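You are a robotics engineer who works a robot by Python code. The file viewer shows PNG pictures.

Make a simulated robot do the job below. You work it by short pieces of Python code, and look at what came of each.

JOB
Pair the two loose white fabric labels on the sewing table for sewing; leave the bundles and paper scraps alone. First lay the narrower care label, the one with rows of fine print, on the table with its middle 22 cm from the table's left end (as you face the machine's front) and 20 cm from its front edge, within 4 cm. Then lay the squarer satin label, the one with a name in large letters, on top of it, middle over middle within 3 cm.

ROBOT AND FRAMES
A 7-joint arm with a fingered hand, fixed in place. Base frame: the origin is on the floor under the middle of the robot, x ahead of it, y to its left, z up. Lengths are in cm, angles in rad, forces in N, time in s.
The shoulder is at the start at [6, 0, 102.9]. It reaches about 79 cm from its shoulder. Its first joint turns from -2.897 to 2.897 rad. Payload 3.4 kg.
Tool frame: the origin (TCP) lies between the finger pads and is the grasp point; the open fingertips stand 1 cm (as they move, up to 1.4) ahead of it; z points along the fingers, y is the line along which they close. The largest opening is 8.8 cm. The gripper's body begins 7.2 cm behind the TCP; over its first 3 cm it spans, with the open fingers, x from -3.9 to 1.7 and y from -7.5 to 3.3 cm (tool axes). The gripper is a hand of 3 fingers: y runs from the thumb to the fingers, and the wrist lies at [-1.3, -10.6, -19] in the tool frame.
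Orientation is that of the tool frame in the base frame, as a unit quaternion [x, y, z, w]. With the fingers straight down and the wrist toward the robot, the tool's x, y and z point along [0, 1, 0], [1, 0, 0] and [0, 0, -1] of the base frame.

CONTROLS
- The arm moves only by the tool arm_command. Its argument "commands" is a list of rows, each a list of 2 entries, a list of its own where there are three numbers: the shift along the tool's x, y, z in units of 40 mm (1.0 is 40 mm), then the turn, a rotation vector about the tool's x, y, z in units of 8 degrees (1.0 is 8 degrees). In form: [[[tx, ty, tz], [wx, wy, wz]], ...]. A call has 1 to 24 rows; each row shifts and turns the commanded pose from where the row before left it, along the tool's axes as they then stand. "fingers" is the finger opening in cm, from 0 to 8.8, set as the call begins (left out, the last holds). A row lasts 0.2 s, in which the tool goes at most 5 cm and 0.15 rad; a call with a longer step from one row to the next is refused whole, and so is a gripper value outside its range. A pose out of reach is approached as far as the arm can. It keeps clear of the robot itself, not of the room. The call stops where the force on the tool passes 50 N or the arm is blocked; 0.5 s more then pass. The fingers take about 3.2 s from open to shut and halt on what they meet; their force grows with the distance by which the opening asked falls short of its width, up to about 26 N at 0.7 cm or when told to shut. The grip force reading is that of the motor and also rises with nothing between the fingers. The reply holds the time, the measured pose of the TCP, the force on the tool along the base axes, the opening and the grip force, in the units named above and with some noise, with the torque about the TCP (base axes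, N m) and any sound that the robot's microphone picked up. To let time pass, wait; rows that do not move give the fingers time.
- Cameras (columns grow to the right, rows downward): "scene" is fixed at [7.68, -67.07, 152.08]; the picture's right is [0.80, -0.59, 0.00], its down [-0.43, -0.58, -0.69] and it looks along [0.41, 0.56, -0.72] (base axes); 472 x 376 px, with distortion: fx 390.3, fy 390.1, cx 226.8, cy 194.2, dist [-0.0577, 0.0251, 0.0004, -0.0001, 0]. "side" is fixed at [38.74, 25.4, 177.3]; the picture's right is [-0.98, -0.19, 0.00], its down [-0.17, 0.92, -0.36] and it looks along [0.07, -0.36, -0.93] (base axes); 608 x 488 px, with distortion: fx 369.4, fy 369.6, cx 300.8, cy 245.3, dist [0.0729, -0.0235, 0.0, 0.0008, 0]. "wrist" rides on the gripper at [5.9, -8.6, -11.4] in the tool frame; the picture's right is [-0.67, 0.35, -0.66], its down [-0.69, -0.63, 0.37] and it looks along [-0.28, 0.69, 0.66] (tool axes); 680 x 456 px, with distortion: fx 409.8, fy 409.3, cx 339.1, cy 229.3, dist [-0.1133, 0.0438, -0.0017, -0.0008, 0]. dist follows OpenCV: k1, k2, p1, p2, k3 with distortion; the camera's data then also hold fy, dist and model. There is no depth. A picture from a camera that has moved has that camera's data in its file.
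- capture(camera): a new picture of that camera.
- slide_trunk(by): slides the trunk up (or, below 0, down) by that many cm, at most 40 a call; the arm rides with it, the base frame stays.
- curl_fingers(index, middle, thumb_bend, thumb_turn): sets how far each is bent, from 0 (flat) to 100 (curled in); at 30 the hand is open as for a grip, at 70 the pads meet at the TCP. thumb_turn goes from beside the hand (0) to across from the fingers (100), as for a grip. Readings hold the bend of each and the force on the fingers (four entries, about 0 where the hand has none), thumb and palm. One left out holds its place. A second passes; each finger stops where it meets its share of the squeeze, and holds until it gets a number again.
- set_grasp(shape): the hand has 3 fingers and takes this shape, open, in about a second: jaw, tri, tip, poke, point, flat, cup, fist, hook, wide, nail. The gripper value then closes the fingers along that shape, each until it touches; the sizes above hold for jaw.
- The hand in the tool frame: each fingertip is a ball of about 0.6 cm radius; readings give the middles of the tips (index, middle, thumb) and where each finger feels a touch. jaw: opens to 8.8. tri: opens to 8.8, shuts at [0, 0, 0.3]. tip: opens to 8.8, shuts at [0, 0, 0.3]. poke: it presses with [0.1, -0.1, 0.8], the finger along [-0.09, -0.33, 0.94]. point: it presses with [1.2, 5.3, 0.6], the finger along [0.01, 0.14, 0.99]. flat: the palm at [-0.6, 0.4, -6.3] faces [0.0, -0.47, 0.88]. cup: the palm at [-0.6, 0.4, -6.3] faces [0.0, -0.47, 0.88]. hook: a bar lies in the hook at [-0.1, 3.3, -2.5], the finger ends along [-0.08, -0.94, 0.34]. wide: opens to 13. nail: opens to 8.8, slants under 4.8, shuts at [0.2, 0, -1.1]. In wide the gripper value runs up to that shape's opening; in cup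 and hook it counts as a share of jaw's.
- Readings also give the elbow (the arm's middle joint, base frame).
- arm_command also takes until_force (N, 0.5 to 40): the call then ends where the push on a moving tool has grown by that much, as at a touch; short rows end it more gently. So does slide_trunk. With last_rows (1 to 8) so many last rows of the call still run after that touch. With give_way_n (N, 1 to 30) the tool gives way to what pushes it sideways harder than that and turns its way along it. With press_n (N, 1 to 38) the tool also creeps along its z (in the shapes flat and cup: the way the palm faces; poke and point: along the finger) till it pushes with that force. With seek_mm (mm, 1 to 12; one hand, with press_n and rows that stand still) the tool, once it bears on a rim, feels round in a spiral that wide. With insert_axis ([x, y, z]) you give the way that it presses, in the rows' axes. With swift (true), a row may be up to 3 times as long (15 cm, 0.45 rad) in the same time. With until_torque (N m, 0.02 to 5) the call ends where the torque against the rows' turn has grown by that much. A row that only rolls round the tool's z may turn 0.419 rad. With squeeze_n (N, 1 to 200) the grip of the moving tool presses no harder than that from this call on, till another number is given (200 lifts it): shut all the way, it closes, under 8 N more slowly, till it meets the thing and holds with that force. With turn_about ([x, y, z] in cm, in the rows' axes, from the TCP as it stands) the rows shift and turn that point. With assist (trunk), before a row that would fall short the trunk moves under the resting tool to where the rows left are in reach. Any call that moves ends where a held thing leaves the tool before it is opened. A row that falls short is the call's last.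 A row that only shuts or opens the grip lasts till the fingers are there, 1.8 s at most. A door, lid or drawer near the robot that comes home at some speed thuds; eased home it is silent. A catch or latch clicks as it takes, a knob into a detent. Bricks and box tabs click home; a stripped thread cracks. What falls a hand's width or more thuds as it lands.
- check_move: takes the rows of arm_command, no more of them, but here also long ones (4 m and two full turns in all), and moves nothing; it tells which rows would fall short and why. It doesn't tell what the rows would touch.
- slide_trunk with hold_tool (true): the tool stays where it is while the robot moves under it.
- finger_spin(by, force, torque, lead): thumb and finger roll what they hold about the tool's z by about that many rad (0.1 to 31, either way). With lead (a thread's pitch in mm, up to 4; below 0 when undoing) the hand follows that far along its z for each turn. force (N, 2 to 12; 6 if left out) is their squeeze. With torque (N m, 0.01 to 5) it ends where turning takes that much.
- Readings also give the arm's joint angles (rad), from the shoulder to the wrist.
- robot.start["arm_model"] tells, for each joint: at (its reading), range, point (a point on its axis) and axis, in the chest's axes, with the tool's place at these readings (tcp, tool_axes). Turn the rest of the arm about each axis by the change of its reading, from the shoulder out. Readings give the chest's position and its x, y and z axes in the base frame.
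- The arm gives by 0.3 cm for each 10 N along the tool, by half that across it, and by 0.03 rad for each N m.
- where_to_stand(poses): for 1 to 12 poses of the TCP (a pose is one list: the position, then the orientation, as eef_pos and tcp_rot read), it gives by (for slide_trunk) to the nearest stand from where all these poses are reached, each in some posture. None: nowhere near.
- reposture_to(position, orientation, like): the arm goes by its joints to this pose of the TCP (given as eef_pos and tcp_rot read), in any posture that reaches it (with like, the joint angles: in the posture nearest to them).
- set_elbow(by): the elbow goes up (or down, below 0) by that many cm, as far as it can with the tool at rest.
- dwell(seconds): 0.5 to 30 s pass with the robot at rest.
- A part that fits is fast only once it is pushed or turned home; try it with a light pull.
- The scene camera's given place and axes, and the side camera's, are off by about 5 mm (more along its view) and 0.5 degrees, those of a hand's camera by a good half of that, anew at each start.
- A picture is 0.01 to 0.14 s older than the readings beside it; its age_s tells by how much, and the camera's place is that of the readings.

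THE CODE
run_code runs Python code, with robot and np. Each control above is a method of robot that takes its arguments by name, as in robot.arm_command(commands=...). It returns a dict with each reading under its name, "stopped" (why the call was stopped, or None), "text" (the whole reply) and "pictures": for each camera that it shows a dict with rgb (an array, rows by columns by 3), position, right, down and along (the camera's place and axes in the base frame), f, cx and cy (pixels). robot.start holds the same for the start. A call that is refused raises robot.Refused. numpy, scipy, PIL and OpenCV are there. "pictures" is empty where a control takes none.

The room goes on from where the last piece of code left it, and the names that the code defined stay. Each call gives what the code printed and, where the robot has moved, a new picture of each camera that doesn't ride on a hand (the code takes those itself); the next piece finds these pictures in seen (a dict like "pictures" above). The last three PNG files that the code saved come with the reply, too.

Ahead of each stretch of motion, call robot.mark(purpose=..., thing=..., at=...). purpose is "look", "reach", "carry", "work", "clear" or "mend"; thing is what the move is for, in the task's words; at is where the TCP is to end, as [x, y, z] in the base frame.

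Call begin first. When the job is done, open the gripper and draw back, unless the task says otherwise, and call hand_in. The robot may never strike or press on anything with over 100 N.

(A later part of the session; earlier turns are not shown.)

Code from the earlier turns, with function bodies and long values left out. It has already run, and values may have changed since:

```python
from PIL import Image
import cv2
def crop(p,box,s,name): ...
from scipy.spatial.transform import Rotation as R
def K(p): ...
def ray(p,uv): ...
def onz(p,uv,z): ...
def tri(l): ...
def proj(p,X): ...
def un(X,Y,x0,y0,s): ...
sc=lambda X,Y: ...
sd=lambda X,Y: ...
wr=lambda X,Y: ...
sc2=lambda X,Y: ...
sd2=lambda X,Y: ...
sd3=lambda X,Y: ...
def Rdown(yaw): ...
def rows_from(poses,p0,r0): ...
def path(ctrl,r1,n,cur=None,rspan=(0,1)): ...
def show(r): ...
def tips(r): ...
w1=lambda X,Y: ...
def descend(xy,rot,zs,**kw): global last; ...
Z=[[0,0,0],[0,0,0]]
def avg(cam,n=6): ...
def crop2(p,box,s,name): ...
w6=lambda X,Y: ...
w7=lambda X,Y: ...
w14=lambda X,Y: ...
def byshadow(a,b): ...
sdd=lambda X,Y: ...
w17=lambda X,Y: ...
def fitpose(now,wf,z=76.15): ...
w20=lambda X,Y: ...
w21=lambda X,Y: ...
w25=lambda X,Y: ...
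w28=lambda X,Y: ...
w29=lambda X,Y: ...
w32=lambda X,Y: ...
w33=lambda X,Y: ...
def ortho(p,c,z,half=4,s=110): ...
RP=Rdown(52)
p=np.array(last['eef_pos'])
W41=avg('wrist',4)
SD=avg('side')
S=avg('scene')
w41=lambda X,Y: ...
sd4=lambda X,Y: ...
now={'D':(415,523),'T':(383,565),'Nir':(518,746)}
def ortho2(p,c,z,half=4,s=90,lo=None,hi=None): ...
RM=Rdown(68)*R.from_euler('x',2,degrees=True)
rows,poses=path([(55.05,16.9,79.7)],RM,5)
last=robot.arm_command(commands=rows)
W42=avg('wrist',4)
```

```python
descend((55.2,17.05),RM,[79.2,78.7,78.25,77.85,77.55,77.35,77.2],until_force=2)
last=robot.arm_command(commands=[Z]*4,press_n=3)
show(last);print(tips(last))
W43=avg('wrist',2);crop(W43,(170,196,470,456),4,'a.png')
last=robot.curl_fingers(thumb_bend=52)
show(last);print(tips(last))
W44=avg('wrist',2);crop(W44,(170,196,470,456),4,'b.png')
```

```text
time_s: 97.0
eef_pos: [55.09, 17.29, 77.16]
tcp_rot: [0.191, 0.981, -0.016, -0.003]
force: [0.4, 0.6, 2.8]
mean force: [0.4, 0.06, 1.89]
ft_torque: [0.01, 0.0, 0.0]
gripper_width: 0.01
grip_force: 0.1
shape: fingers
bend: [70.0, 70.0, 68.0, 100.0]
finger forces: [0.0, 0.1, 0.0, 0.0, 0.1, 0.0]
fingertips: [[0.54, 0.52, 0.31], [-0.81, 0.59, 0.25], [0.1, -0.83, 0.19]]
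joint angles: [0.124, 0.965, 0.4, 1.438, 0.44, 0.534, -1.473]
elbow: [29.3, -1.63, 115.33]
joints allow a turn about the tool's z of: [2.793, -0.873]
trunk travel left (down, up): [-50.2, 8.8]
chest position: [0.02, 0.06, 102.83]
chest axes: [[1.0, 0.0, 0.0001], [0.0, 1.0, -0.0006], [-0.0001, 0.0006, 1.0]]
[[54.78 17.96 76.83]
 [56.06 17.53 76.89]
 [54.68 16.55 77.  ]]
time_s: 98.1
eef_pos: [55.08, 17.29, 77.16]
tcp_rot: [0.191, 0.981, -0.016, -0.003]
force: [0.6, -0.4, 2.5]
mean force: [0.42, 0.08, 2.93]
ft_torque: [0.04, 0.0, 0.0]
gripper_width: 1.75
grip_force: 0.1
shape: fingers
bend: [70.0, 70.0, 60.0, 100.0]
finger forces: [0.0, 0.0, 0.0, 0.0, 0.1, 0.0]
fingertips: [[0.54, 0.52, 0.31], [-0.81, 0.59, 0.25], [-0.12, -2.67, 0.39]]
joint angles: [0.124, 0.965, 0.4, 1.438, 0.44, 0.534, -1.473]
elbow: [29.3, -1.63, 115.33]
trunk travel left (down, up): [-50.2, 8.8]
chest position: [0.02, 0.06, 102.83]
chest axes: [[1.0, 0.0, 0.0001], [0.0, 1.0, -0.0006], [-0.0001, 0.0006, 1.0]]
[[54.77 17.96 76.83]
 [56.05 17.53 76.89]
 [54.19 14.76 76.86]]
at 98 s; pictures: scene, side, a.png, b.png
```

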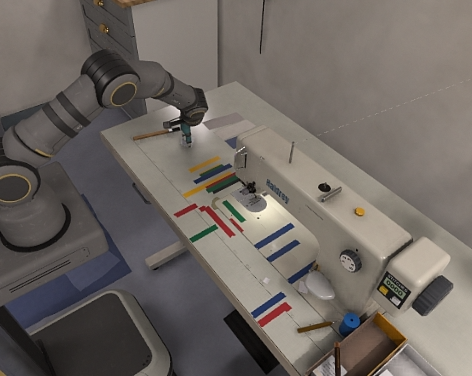

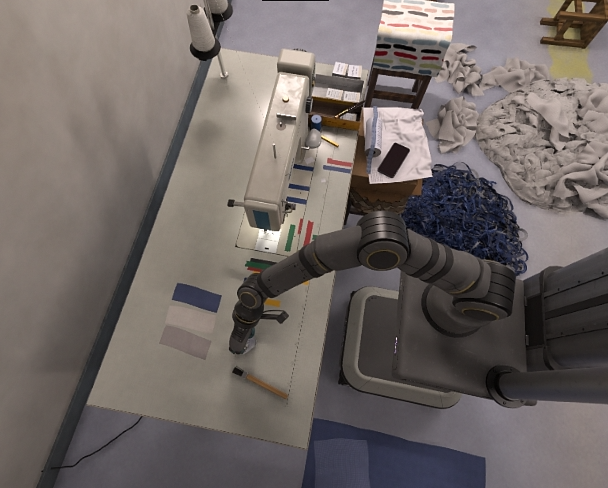

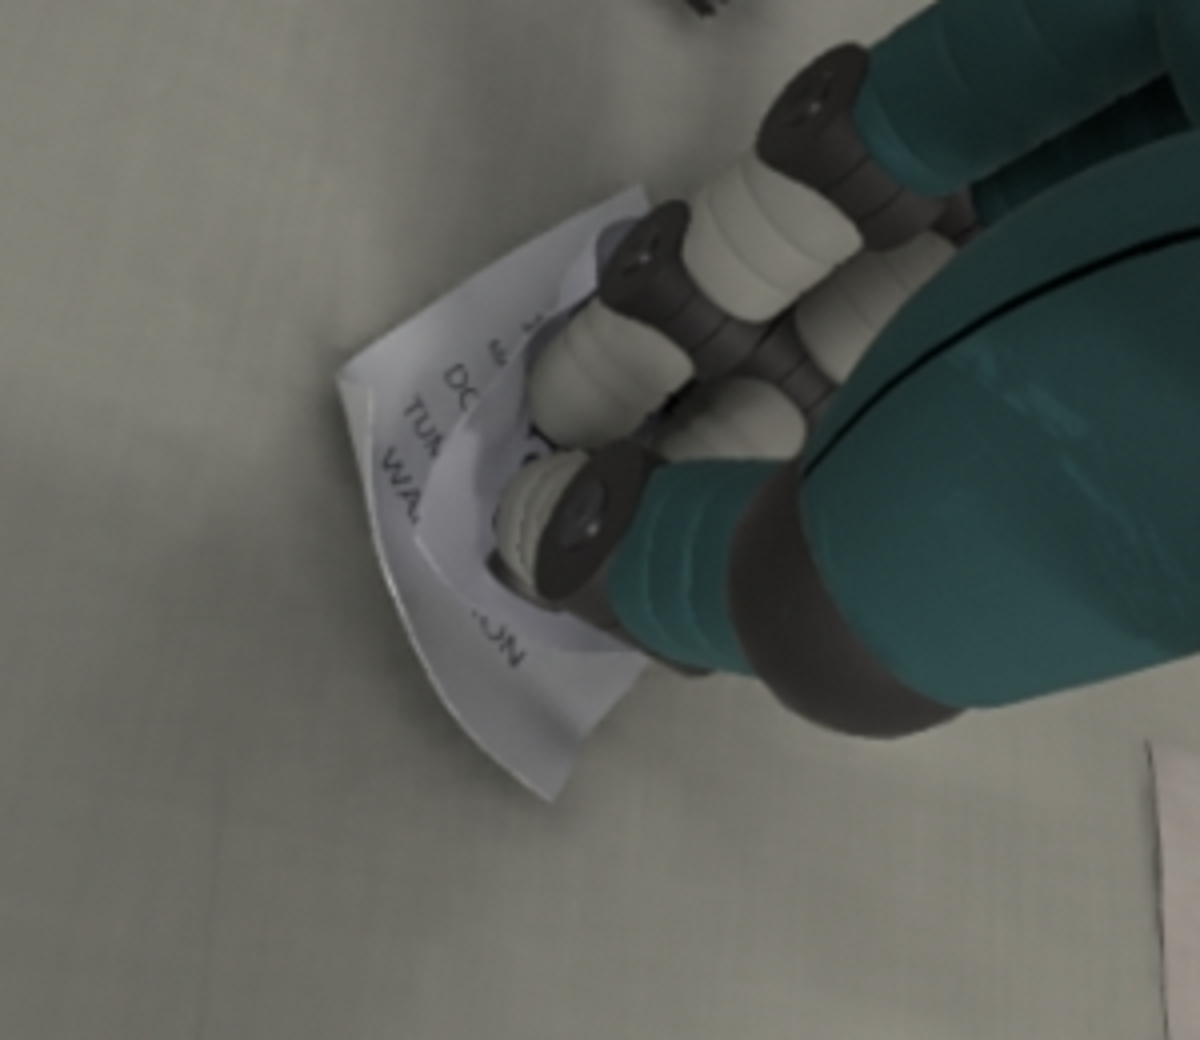

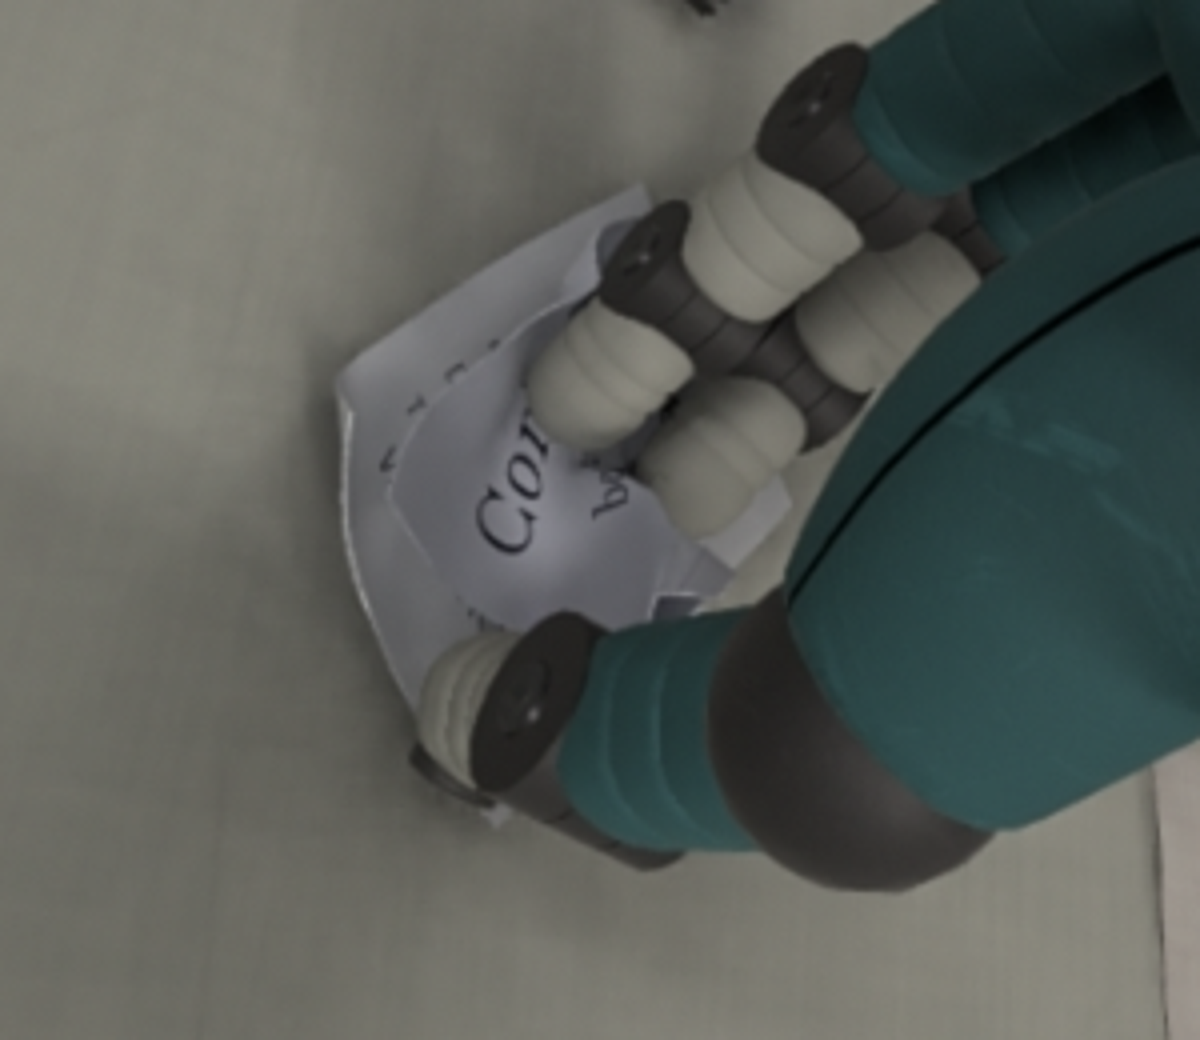

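```python
last=robot.curl_fingers(middle=61)
show(last);print(tips(last))
W45=avg('wrist',2);crop(W45,(170,196,470,456),4,'b.png')
```

```text
time_s: 99.1
eef_pos: [55.08, 17.29, 77.15]
tcp_rot: [0.191, 0.981, -0.016, -0.004]
force: [0.7, -0.8, 3.1]
mean force: [0.22, -0.05, 2.77]
ft_torque: [-0.01, -0.01, -0.01]
gripper_width: 1.74
grip_force: 0.1
shape: fingers
bend: [70.0, 63.0, 60.0, 100.0]
finger forces: [0.1, 0.1, 0.0, 0.0, 0.0, 0.0]
fingertips: [[0.54, 0.52, 0.31], [-0.93, 1.53, 0.32], [-0.12, -2.67, 0.39]]
joint angles: [0.124, 0.965, 0.4, 1.438, 0.44, 0.534, -1.473]
elbow: [29.3, -1.63, 115.33]
trunk travel left (down, up): [-50.2, 8.8]
chest position: [0.02, 0.06, 102.83]
chest axes: [[1.0, 0.0, 0.0001], [0.0, 1.0, -0.0006], [-0.0001, 0.0006, 1.0]]
[[54.77 17.97 76.82]
 [56.51 18.35 76.78]
 [54.18 14.76 76.85]]
at 99 s; pictures: scene, side, b.png
```

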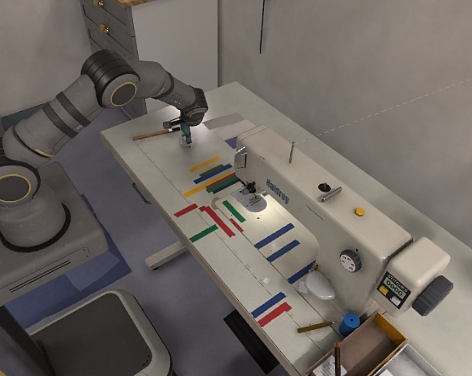

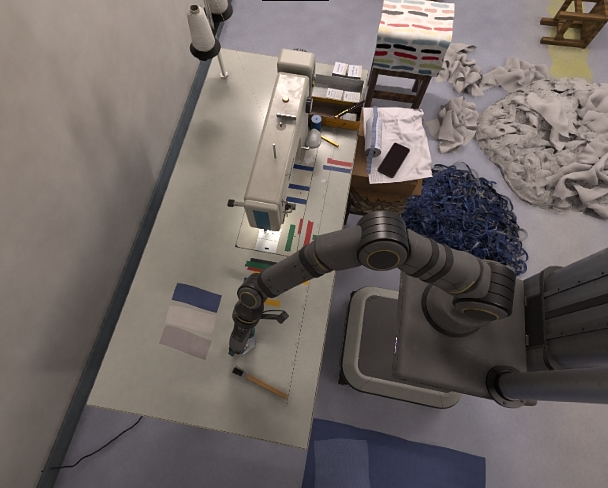

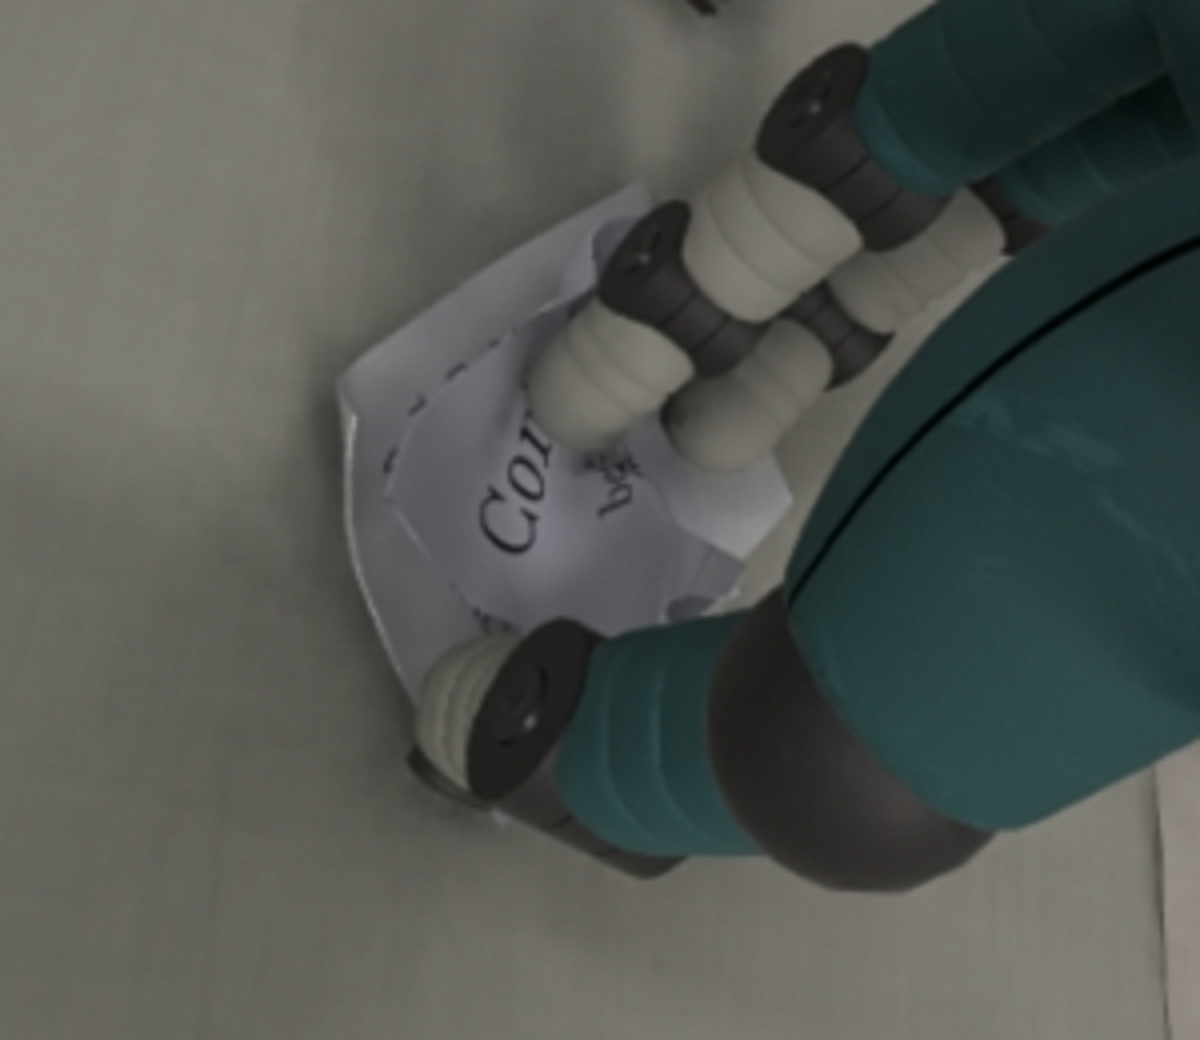

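```python
robot.mark(purpose='mend',thing='satin label',at=[56.0,16.8,80.3])
p=np.array(last['eef_pos'])
rows,poses=path([p+[0,0,2.2],(56.0,16.8,80.3)],Rdown(76)*R.from_euler('x',1,degrees=True),6,rspan=(0.35,1))
last=robot.arm_command(commands=rows)
show(last);print(tips(last))
W46=avg('wrist',4);crop(W46,(130,170,430,430),4,'c.png')
SD=avg('side')
Image.fromarray(np.hstack([ortho2(W46,(55,17),76.7),ortho2(SD,(55,17),76.7)])).save('a.png')
```

```text
time_s: 100.1
eef_pos: [55.51, 17.03, 79.12]
tcp_rot: [0.164, 0.986, -0.013, 0.001]
force: [0.3, -0.1, 0.0]
ft_torque: [0.01, 0.03, -0.03]
gripper_width: 1.83
grip_force: 0.0
shape: fingers
bend: [70.0, 62.0, 59.0, 100.0]
finger forces: [0.1, 0.0, 0.0, 0.0, 0.0, 0.0]
fingertips: [[0.5, 0.6, 0.29], [-0.93, 1.53, 0.32], [-0.12, -2.67, 0.39]]
joint angles: [0.136, 0.941, 0.408, 1.405, 0.421, 0.616, -1.491]
elbow: [29.15, -1.97, 115.66]
joints allow a turn about the tool's z of: [2.793, -0.873]
trunk travel left (down, up): [-50.2, 8.8]
chest position: [0.03, 0.06, 102.82]
chest axes: [[1.0, 0.0, 0.0], [0.0, 1.0, -0.0006], [0.0, 0.0006, 1.0]]
stopped in row 4: the held thing left the tool; the commanded pose is now the measured one
[[55.23 17.75 78.81]
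 [56.88 18.17 78.77]
 [54.76 14.46 78.8 ]]
at 100 s; pictures: scene, side, c.png, a.png
```

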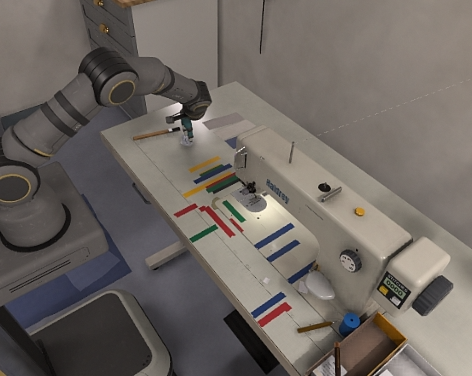

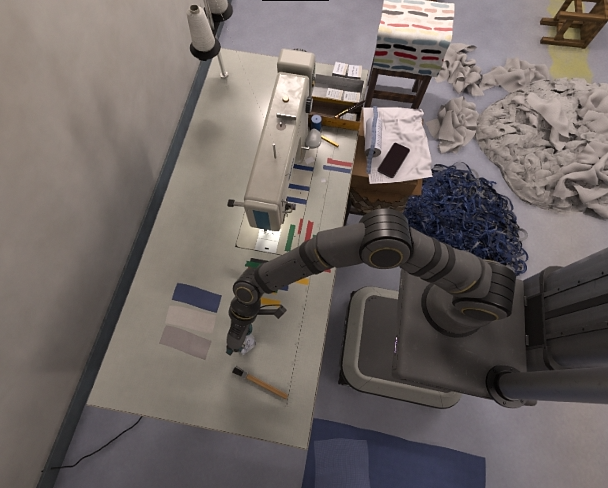

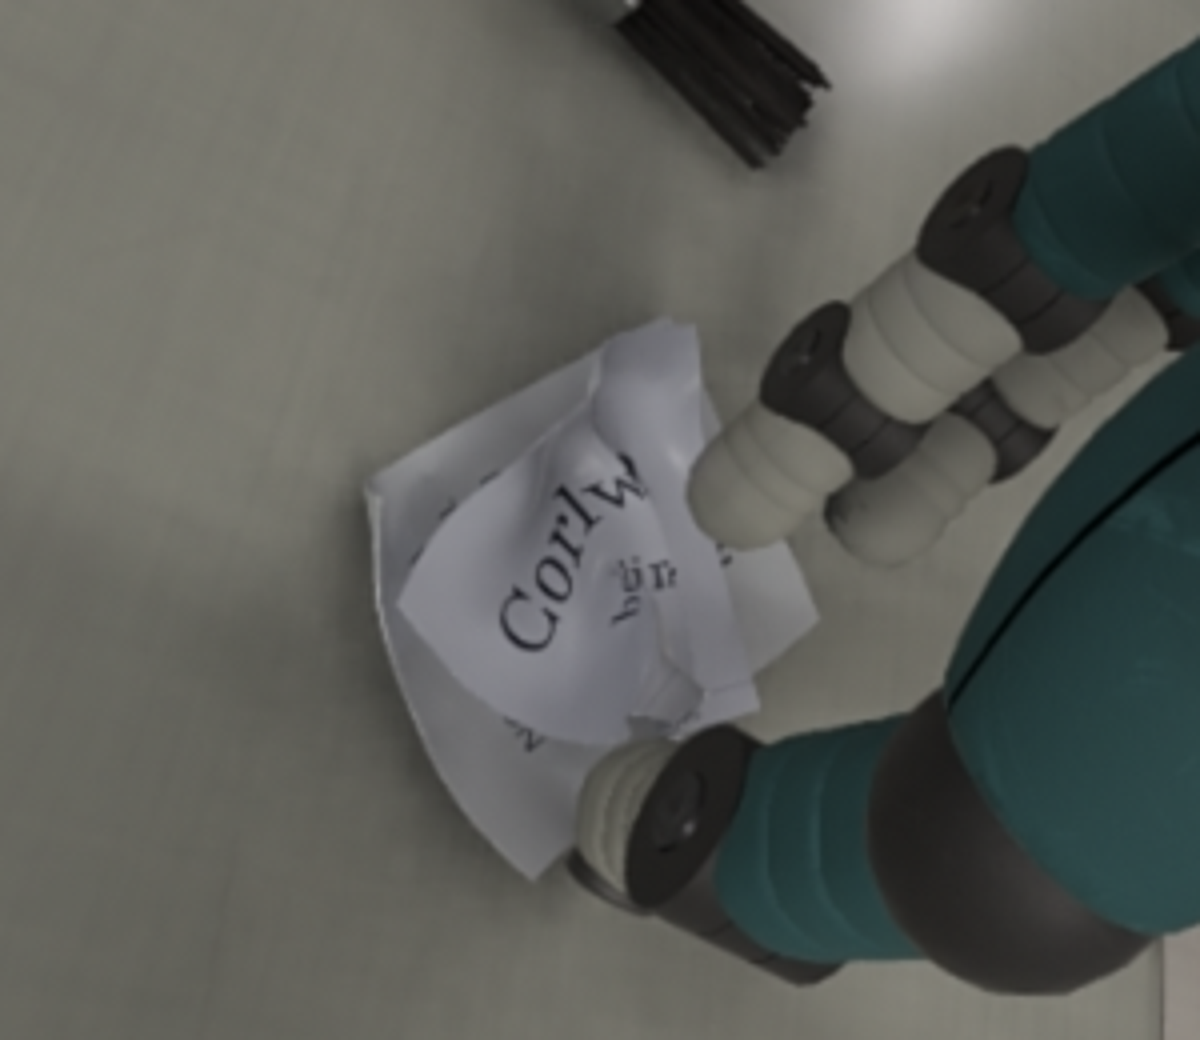

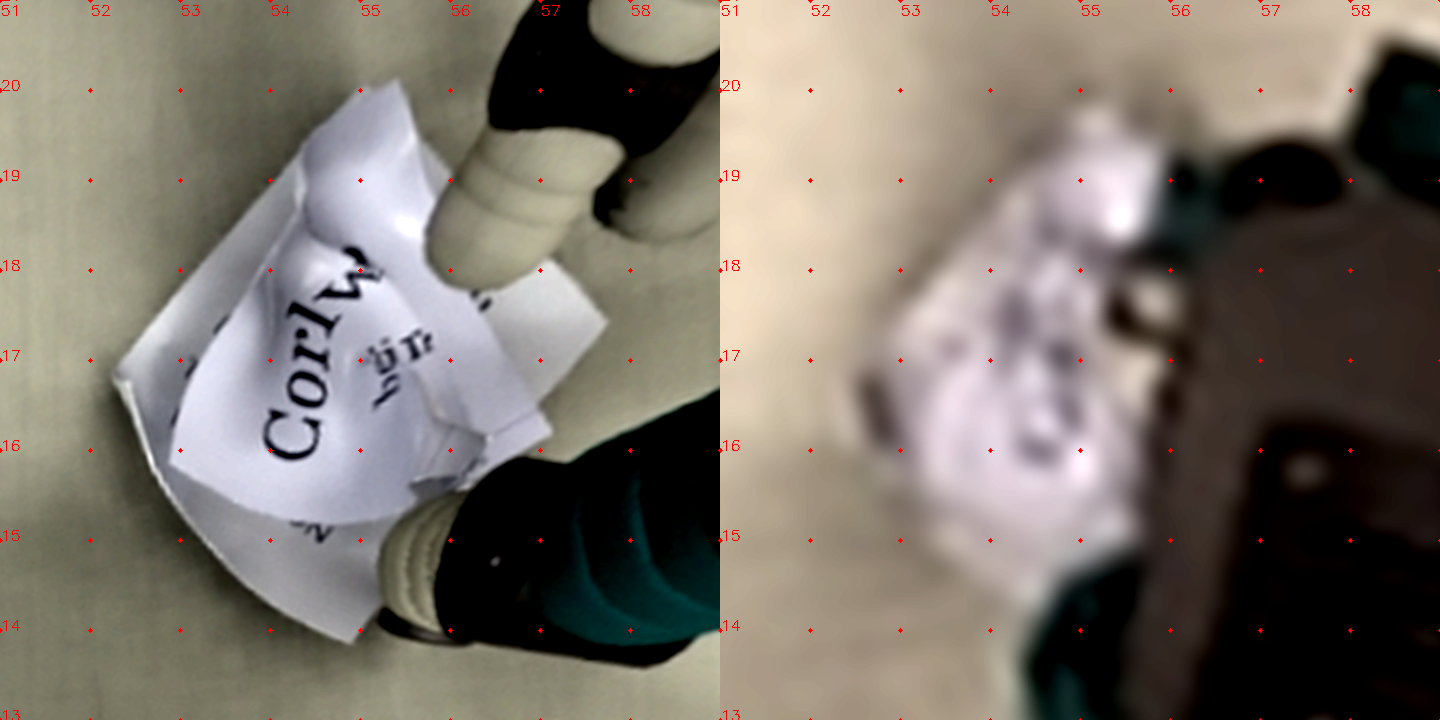

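```python
robot.mark(purpose='mend',thing='satin label',at=[55.5,16.85,77.15])
last=robot.curl_fingers(index=70,middle=70,thumb_bend=65)
RM=Rdown(46)*R.from_euler('xy',[1,6],degrees=True)
rows,poses=path([(55.5,16.85,79.0)],RM,6)
last=robot.arm_command(commands=rows)
show(last);print(tips(last))
W47=avg('wrist',4);crop(W47,(130,170,430,430),4,'c.png')
def marks(im,pts,c=(55,17),half=4,s=90):
    for q in pts: cv2.circle(im,(int((q[0]-c[0]+half)*s),int((c[1]-q[1]+half)*s)),int(.25*s),(0,255,0),2)
    return im
Image.fromarray(np.hstack([marks(ortho2(W46,(55,17),76.5),tips(last)),marks(ortho2(W47,(55,17),76.5),tips(last))])).save('a.png')
```

```text
time_s: 102.7
eef_pos: [55.61, 16.79, 78.94]
tcp_rot: [0.375, 0.926, 0.011, -0.052]
force: [-0.2, 0.3, 0.2]
ft_torque: [0.03, 0.02, 0.02]
gripper_width: 0.37
grip_force: 0.0
shape: fingers
bend: [70.0, 70.0, 66.0, 100.0]
finger forces: [0.0, 0.0, 0.0, 0.1, 0.1, 0.1]
fingertips: [[0.5, 0.6, 0.29], [-0.84, 0.59, 0.38], [0.11, -1.31, 0.3]]
joint angles: [0.11, 0.862, 0.358, 1.553, 0.571, 0.387, -1.19]
elbow: [27.59, -1.08, 117.47]
joints allow a turn about the tool's z of: [2.443, -1.047]
trunk travel left (down, up): [-50.2, 8.8]
chest position: [0.03, 0.07, 102.83]
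chest axes: [[1.0, 0.0, 0.0], [0.0, 1.0, -0.0007], [0.0, 0.0007, 1.0]]
[[55.64 17.58 78.69]
 [56.59 16.65 78.46]
 [54.59 15.94 78.68]]
at 103 s; pictures: scene, side, c.png, a.png
```

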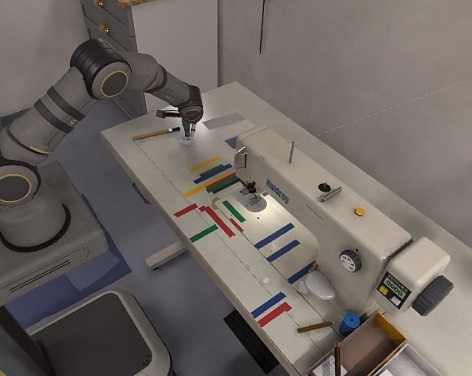

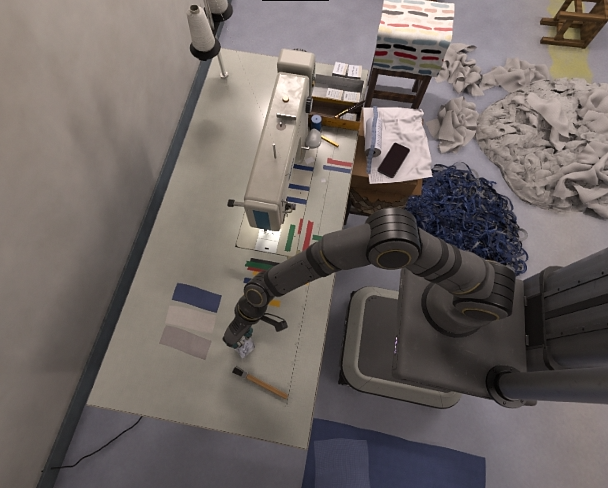

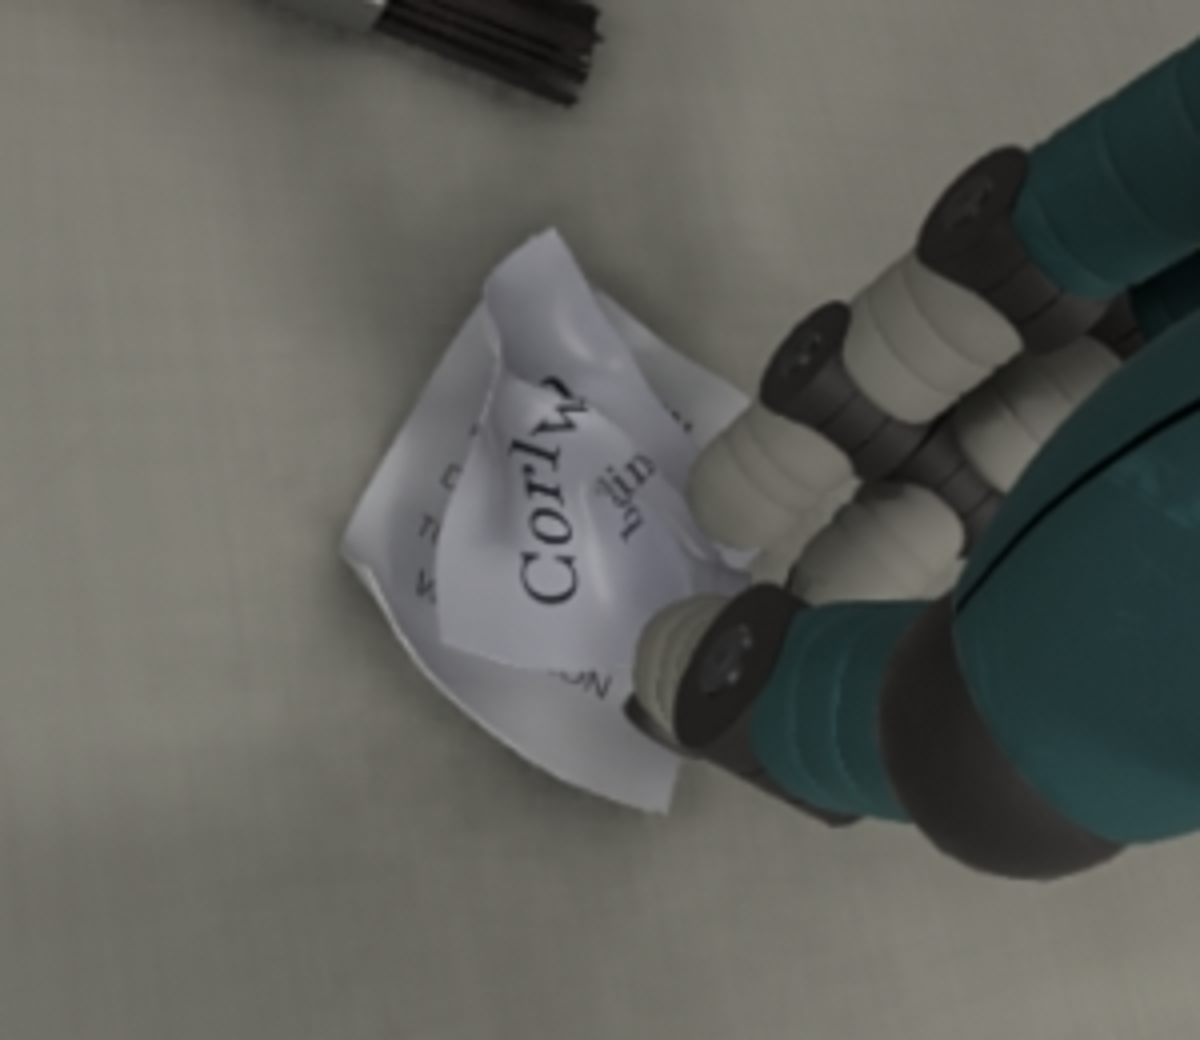

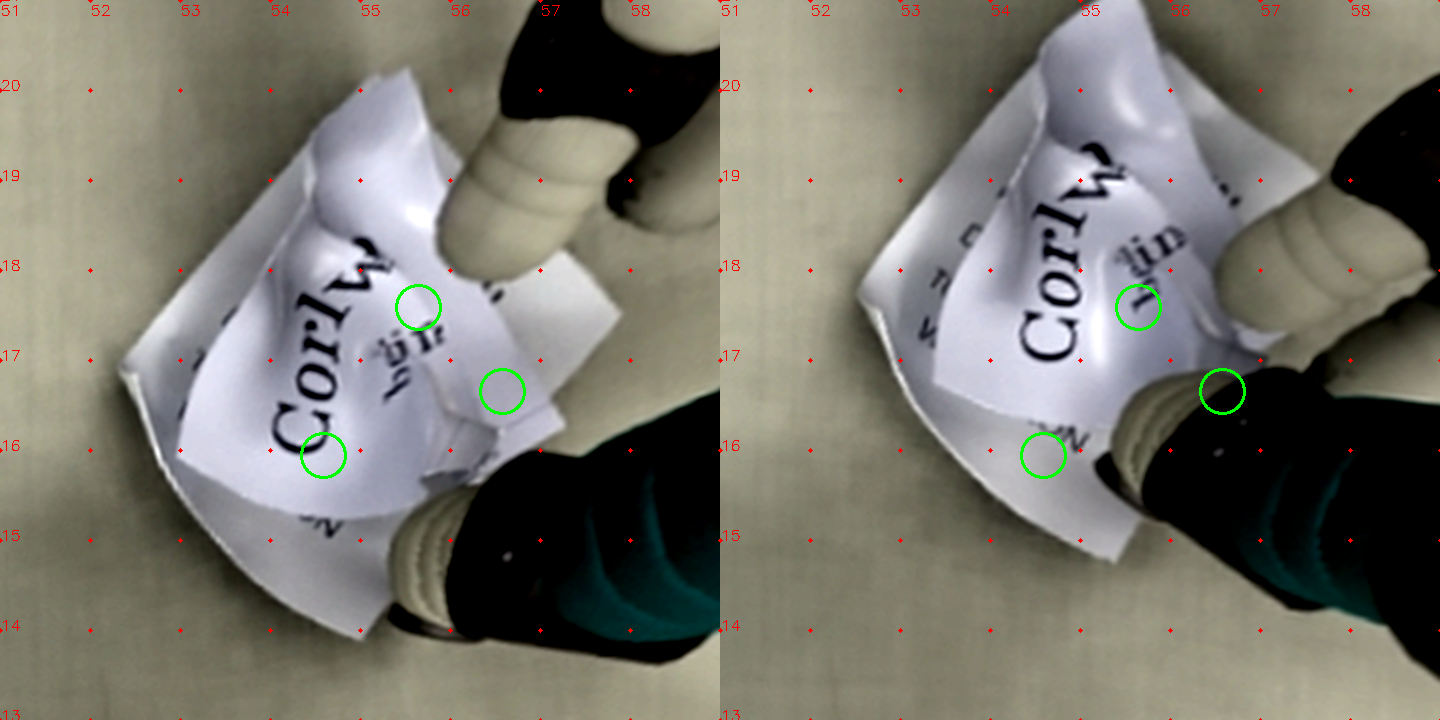

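```python
print(onz(W46,un(757,168,130,170,4),76.3),onz(W47,un(573,105,130,170,4),76.3),onz(W41,un(572,108,130,170,4),76.3))
last=robot.dwell(seconds=2)
W48=avg('wrist',4)
SD2=avg('side')
Image.fromarray(np.hstack([ortho2(W47,(55,18),76.5),ortho2(W48,(55,18),76.5)])).save('a.png')
Image.fromarray(np.hstack([ortho2(SD,(55,18),76.5),ortho2(SD2,(55,18),76.5)])).save('b.png')
```

```text
[56.09 22.89 76.3 ] [56.31 22.93 76.3 ] [56.07 23.09 76.3 ]
at 105 s; pictures: scene, side, a.png, b.png
```

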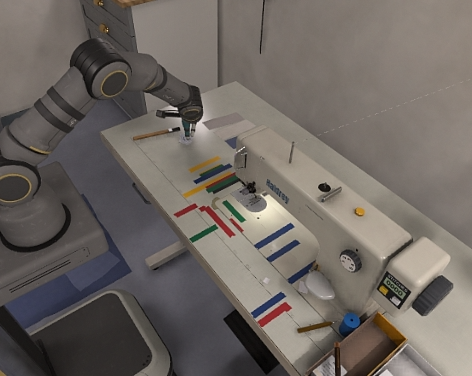

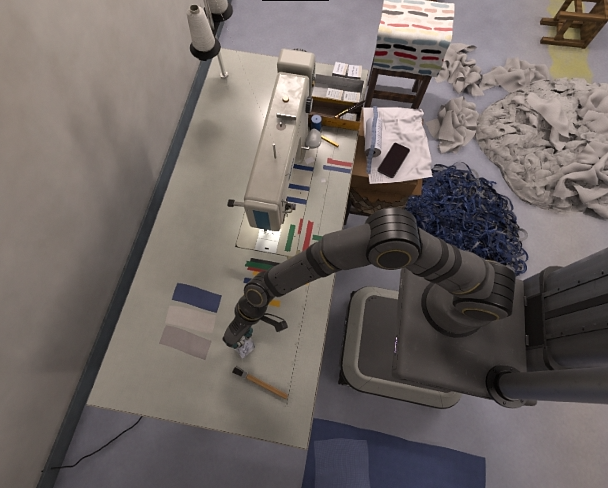

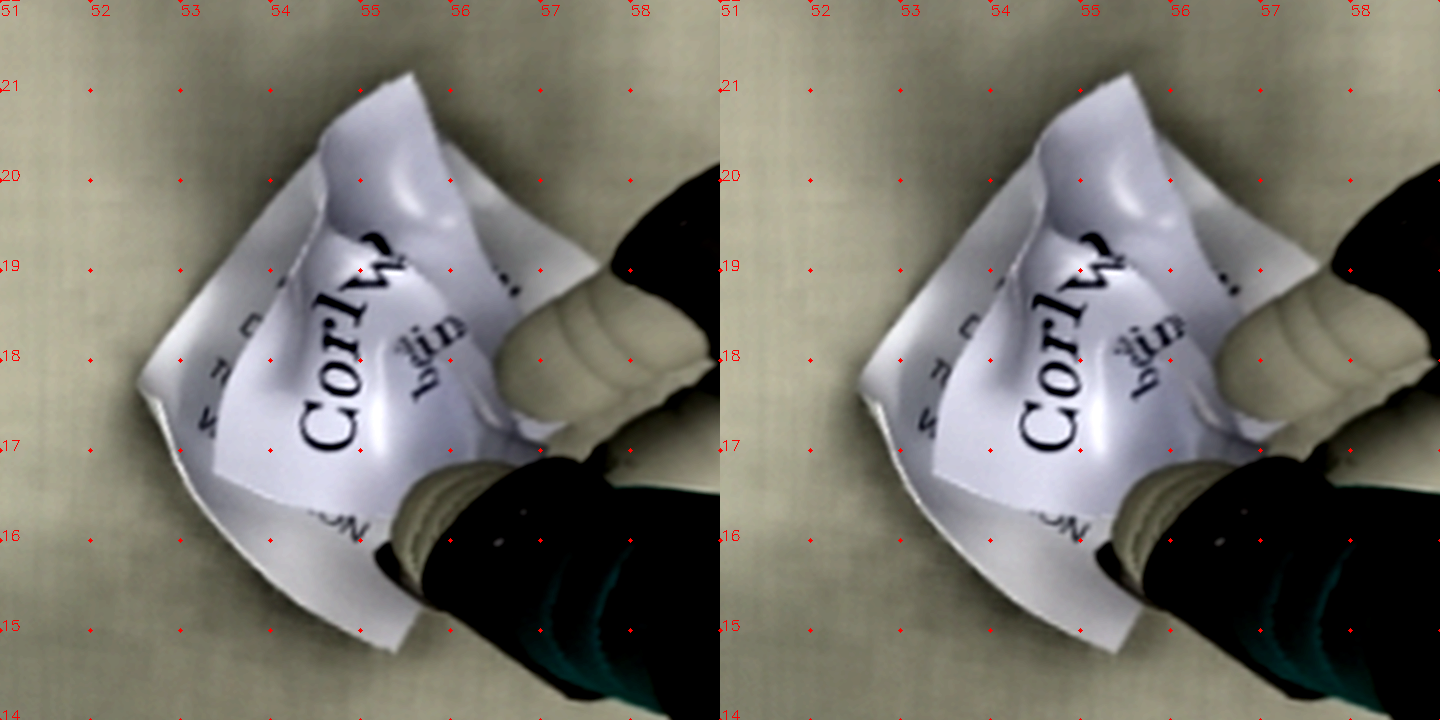

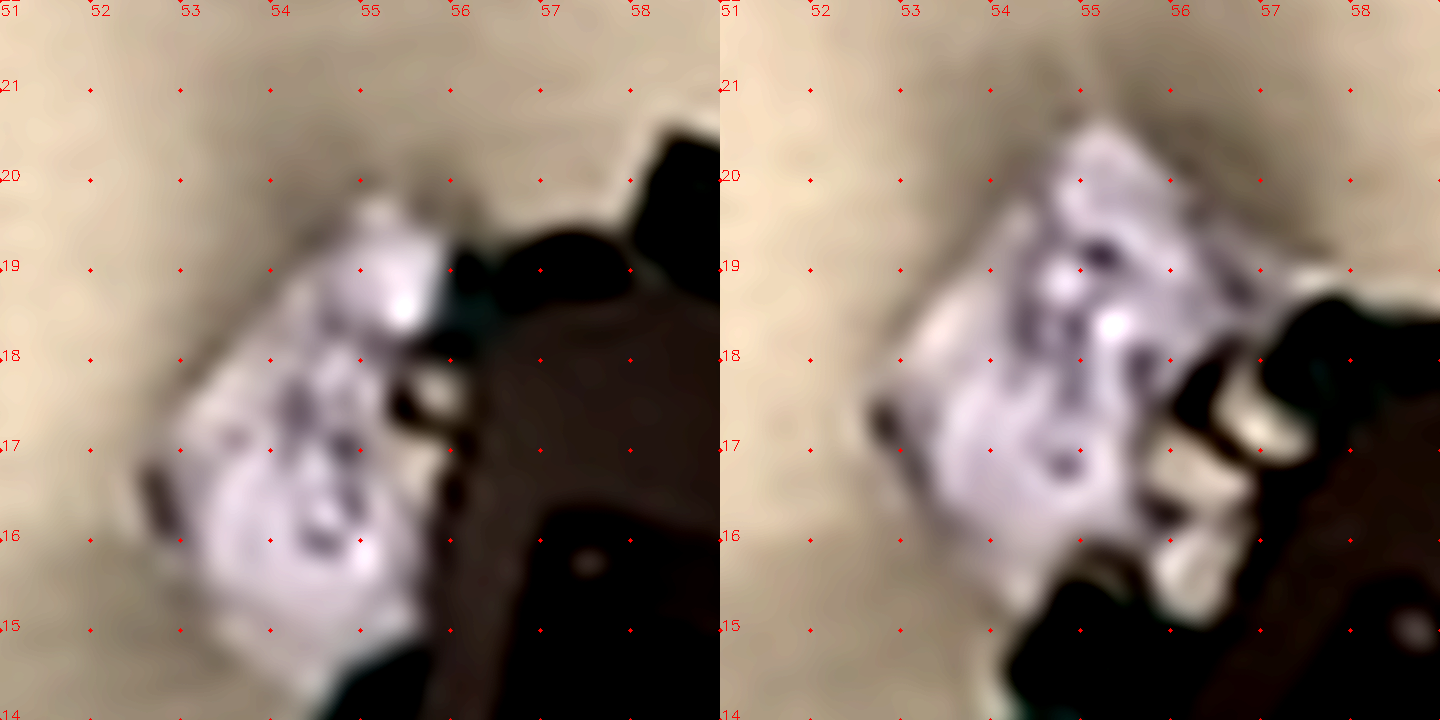

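```python
robot.mark(purpose='mend',thing='satin label',at=[55.95,17.8,77.15])
RM=Rdown(46)*R.from_euler('xy',[0.5,4],degrees=True)
rows,poses=path([(55.6,16.8,80.4),(55.9,17.8,80.4),(55.9,17.8,78.8)],RM,7)
last=robot.arm_command(commands=rows)
print(last['eef_pos'],tips(last))
W49=avg('wrist',2)
Image.fromarray(marks(ortho2(W49,(55,18),76.5),tips(last),c=(55,18))).save('a.png')
descend((55.93,17.8),RM,[78.4,78.0,77.7,77.45,77.3],until_force=2)
last=robot.arm_command(commands=[Z]*4,press_n=5)
show(last);print(tips(last))
W50=avg('wrist',2);crop(W50,(170,170,470,430),4,'b.png')
```

```text
[55.94, 17.82, 78.76] [[55.98 18.61 78.5 ]
 [56.93 17.68 78.32]
 [54.94 16.97 78.48]]
time_s: 108.7
eef_pos: [55.78, 17.86, 76.98]
tcp_rot: [0.374, 0.927, 0.007, -0.034]
force: [0.9, -0.7, 4.4]
mean force: [0.23, -0.12, 2.13]
ft_torque: [-0.03, -0.02, 0.01]
gripper_width: 0.35
grip_force: 0.2
shape: fingers
bend: [70.0, 70.0, 66.0, 100.0]
finger forces: [0.0, 0.1, 0.0, 0.0, 0.1, 0.1]
fingertips: [[0.5, 0.6, 0.29], [-0.92, 0.51, 0.37], [0.09, -1.23, 0.35]]
joint angles: [0.089, 0.911, 0.37, 1.546, 0.56, 0.307, -1.206]
elbow: [28.75, -0.74, 116.23]
joints allow a turn about the tool's z of: [2.269, -1.047]
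trunk travel left (down, up): [-50.2, 8.8]
chest position: [-0.0, 0.06, 102.84]
chest axes: [[1.0, 0.0, 0.0003], [0.0, 1.0, -0.0006], [-0.0003, 0.0006, 1.0]]
[[55.82 18.65 76.72]
 [56.77 17.6  76.54]
 [54.84 17.05 76.65]]
at 109 s; pictures: scene, side, a.png, b.png
```

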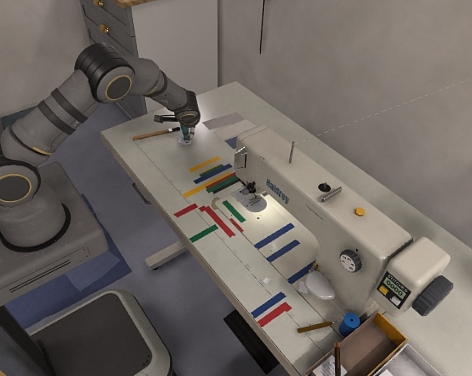

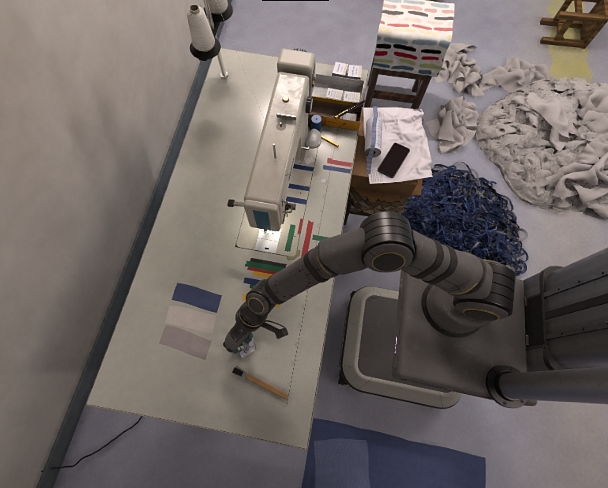

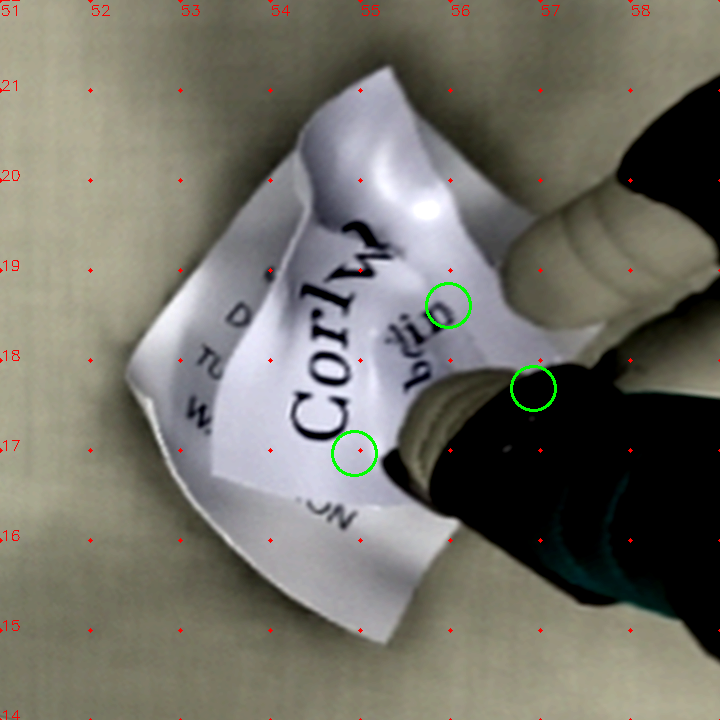

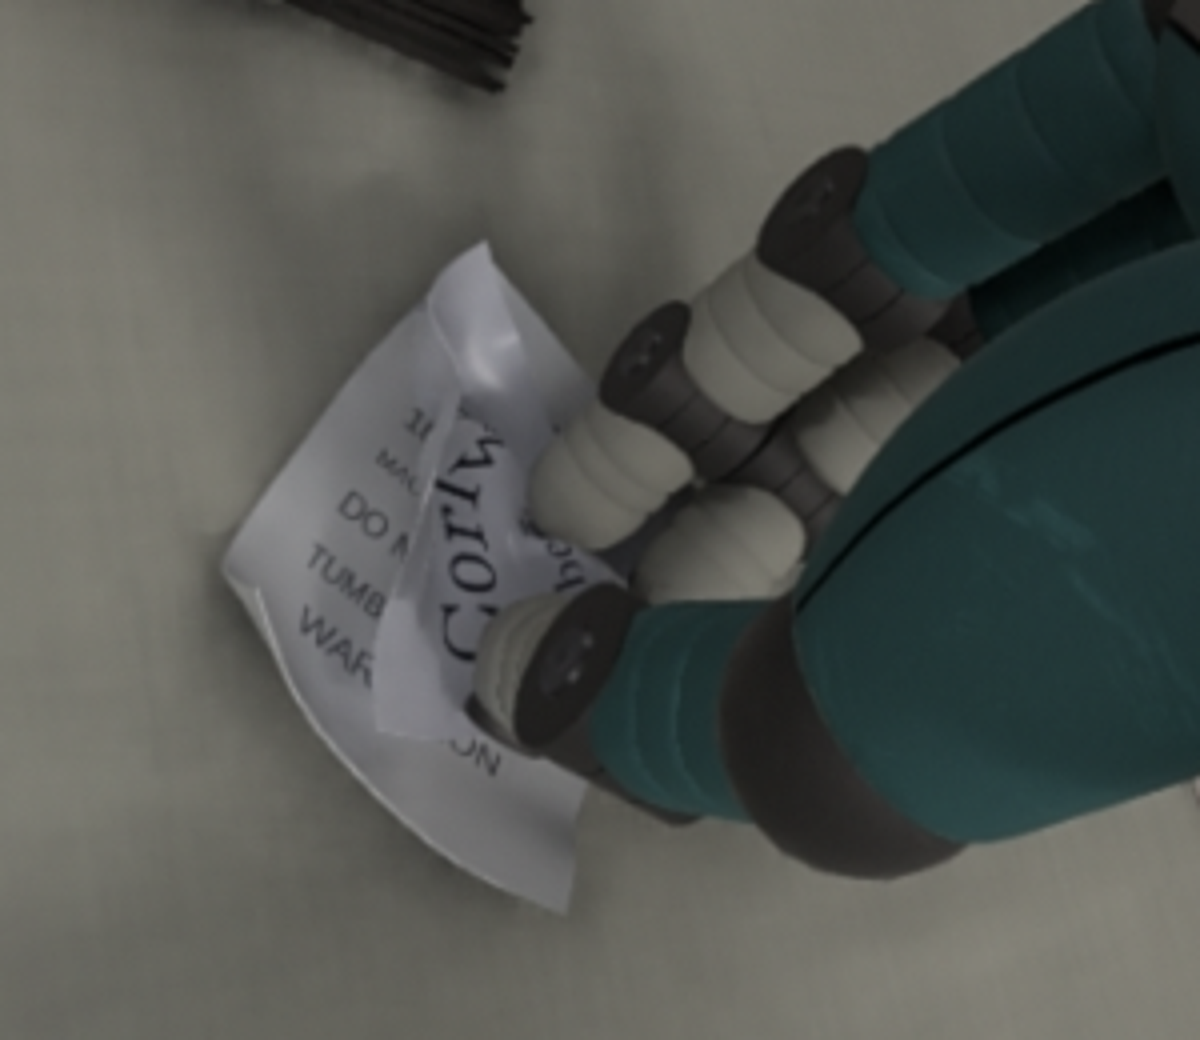

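```python
p=np.array(last['eef_pos']);q=p+[-0.45,-2.2,0]
robot.mark(purpose='mend',thing='satin label',at=q.tolist())
rows,poses=path([q],R.from_quat(last['tcp_rot']),7)
last=robot.arm_command(commands=rows,press_n=5)
print(last['eef_pos'],last['force'],tips(last))
W51=avg('wrist',2);crop(W51,(170,170,470,430),4,'a.png')
last=robot.curl_fingers(index=56,middle=54)
show(last);print(tips(last))
W52=avg('wrist',2);crop(W52,(170,170,470,430),4,'b.png')
```

```text
[55.33, 15.73, 77.05] [-0.5, 2.3, 5.6] [[55.37 16.52 76.79]
 [56.32 15.47 76.61]
 [54.39 14.92 76.72]]
time_s: 112.0
eef_pos: [55.14, 15.71, 76.96]
tcp_rot: [0.374, 0.927, 0.006, -0.035]
force: [-0.2, 0.0, 4.7]
mean force: [-0.27, 0.51, 4.44]
ft_torque: [-0.02, -0.02, 0.02]
gripper_width: 1.59
grip_force: 0.1
shape: fingers
bend: [58.0, 59.0, 65.0, 100.0]
finger forces: [0.1, 0.1, 0.0, 0.0, 0.0, 0.0]
fingertips: [[0.51, 1.84, 0.28], [-0.95, 1.8, 0.28], [0.14, -1.13, 0.23]]
joint angles: [0.166, 0.897, 0.403, 1.593, 0.557, 0.307, -1.255]
elbow: [28.09, -2.37, 116.83]
trunk travel left (down, up): [-50.2, 8.8]
chest position: [-0.01, 0.05, 102.83]
chest axes: [[1.0, 0.0, 0.0004], [0.0, 1.0, -0.0005], [-0.0004, 0.0005, 1.0]]
[[56.03 17.4  76.69]
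 [57.05 16.36 76.59]
 [54.24 15.   76.76]]
at 112 s; pictures: scene, side, a.png, b.png
```

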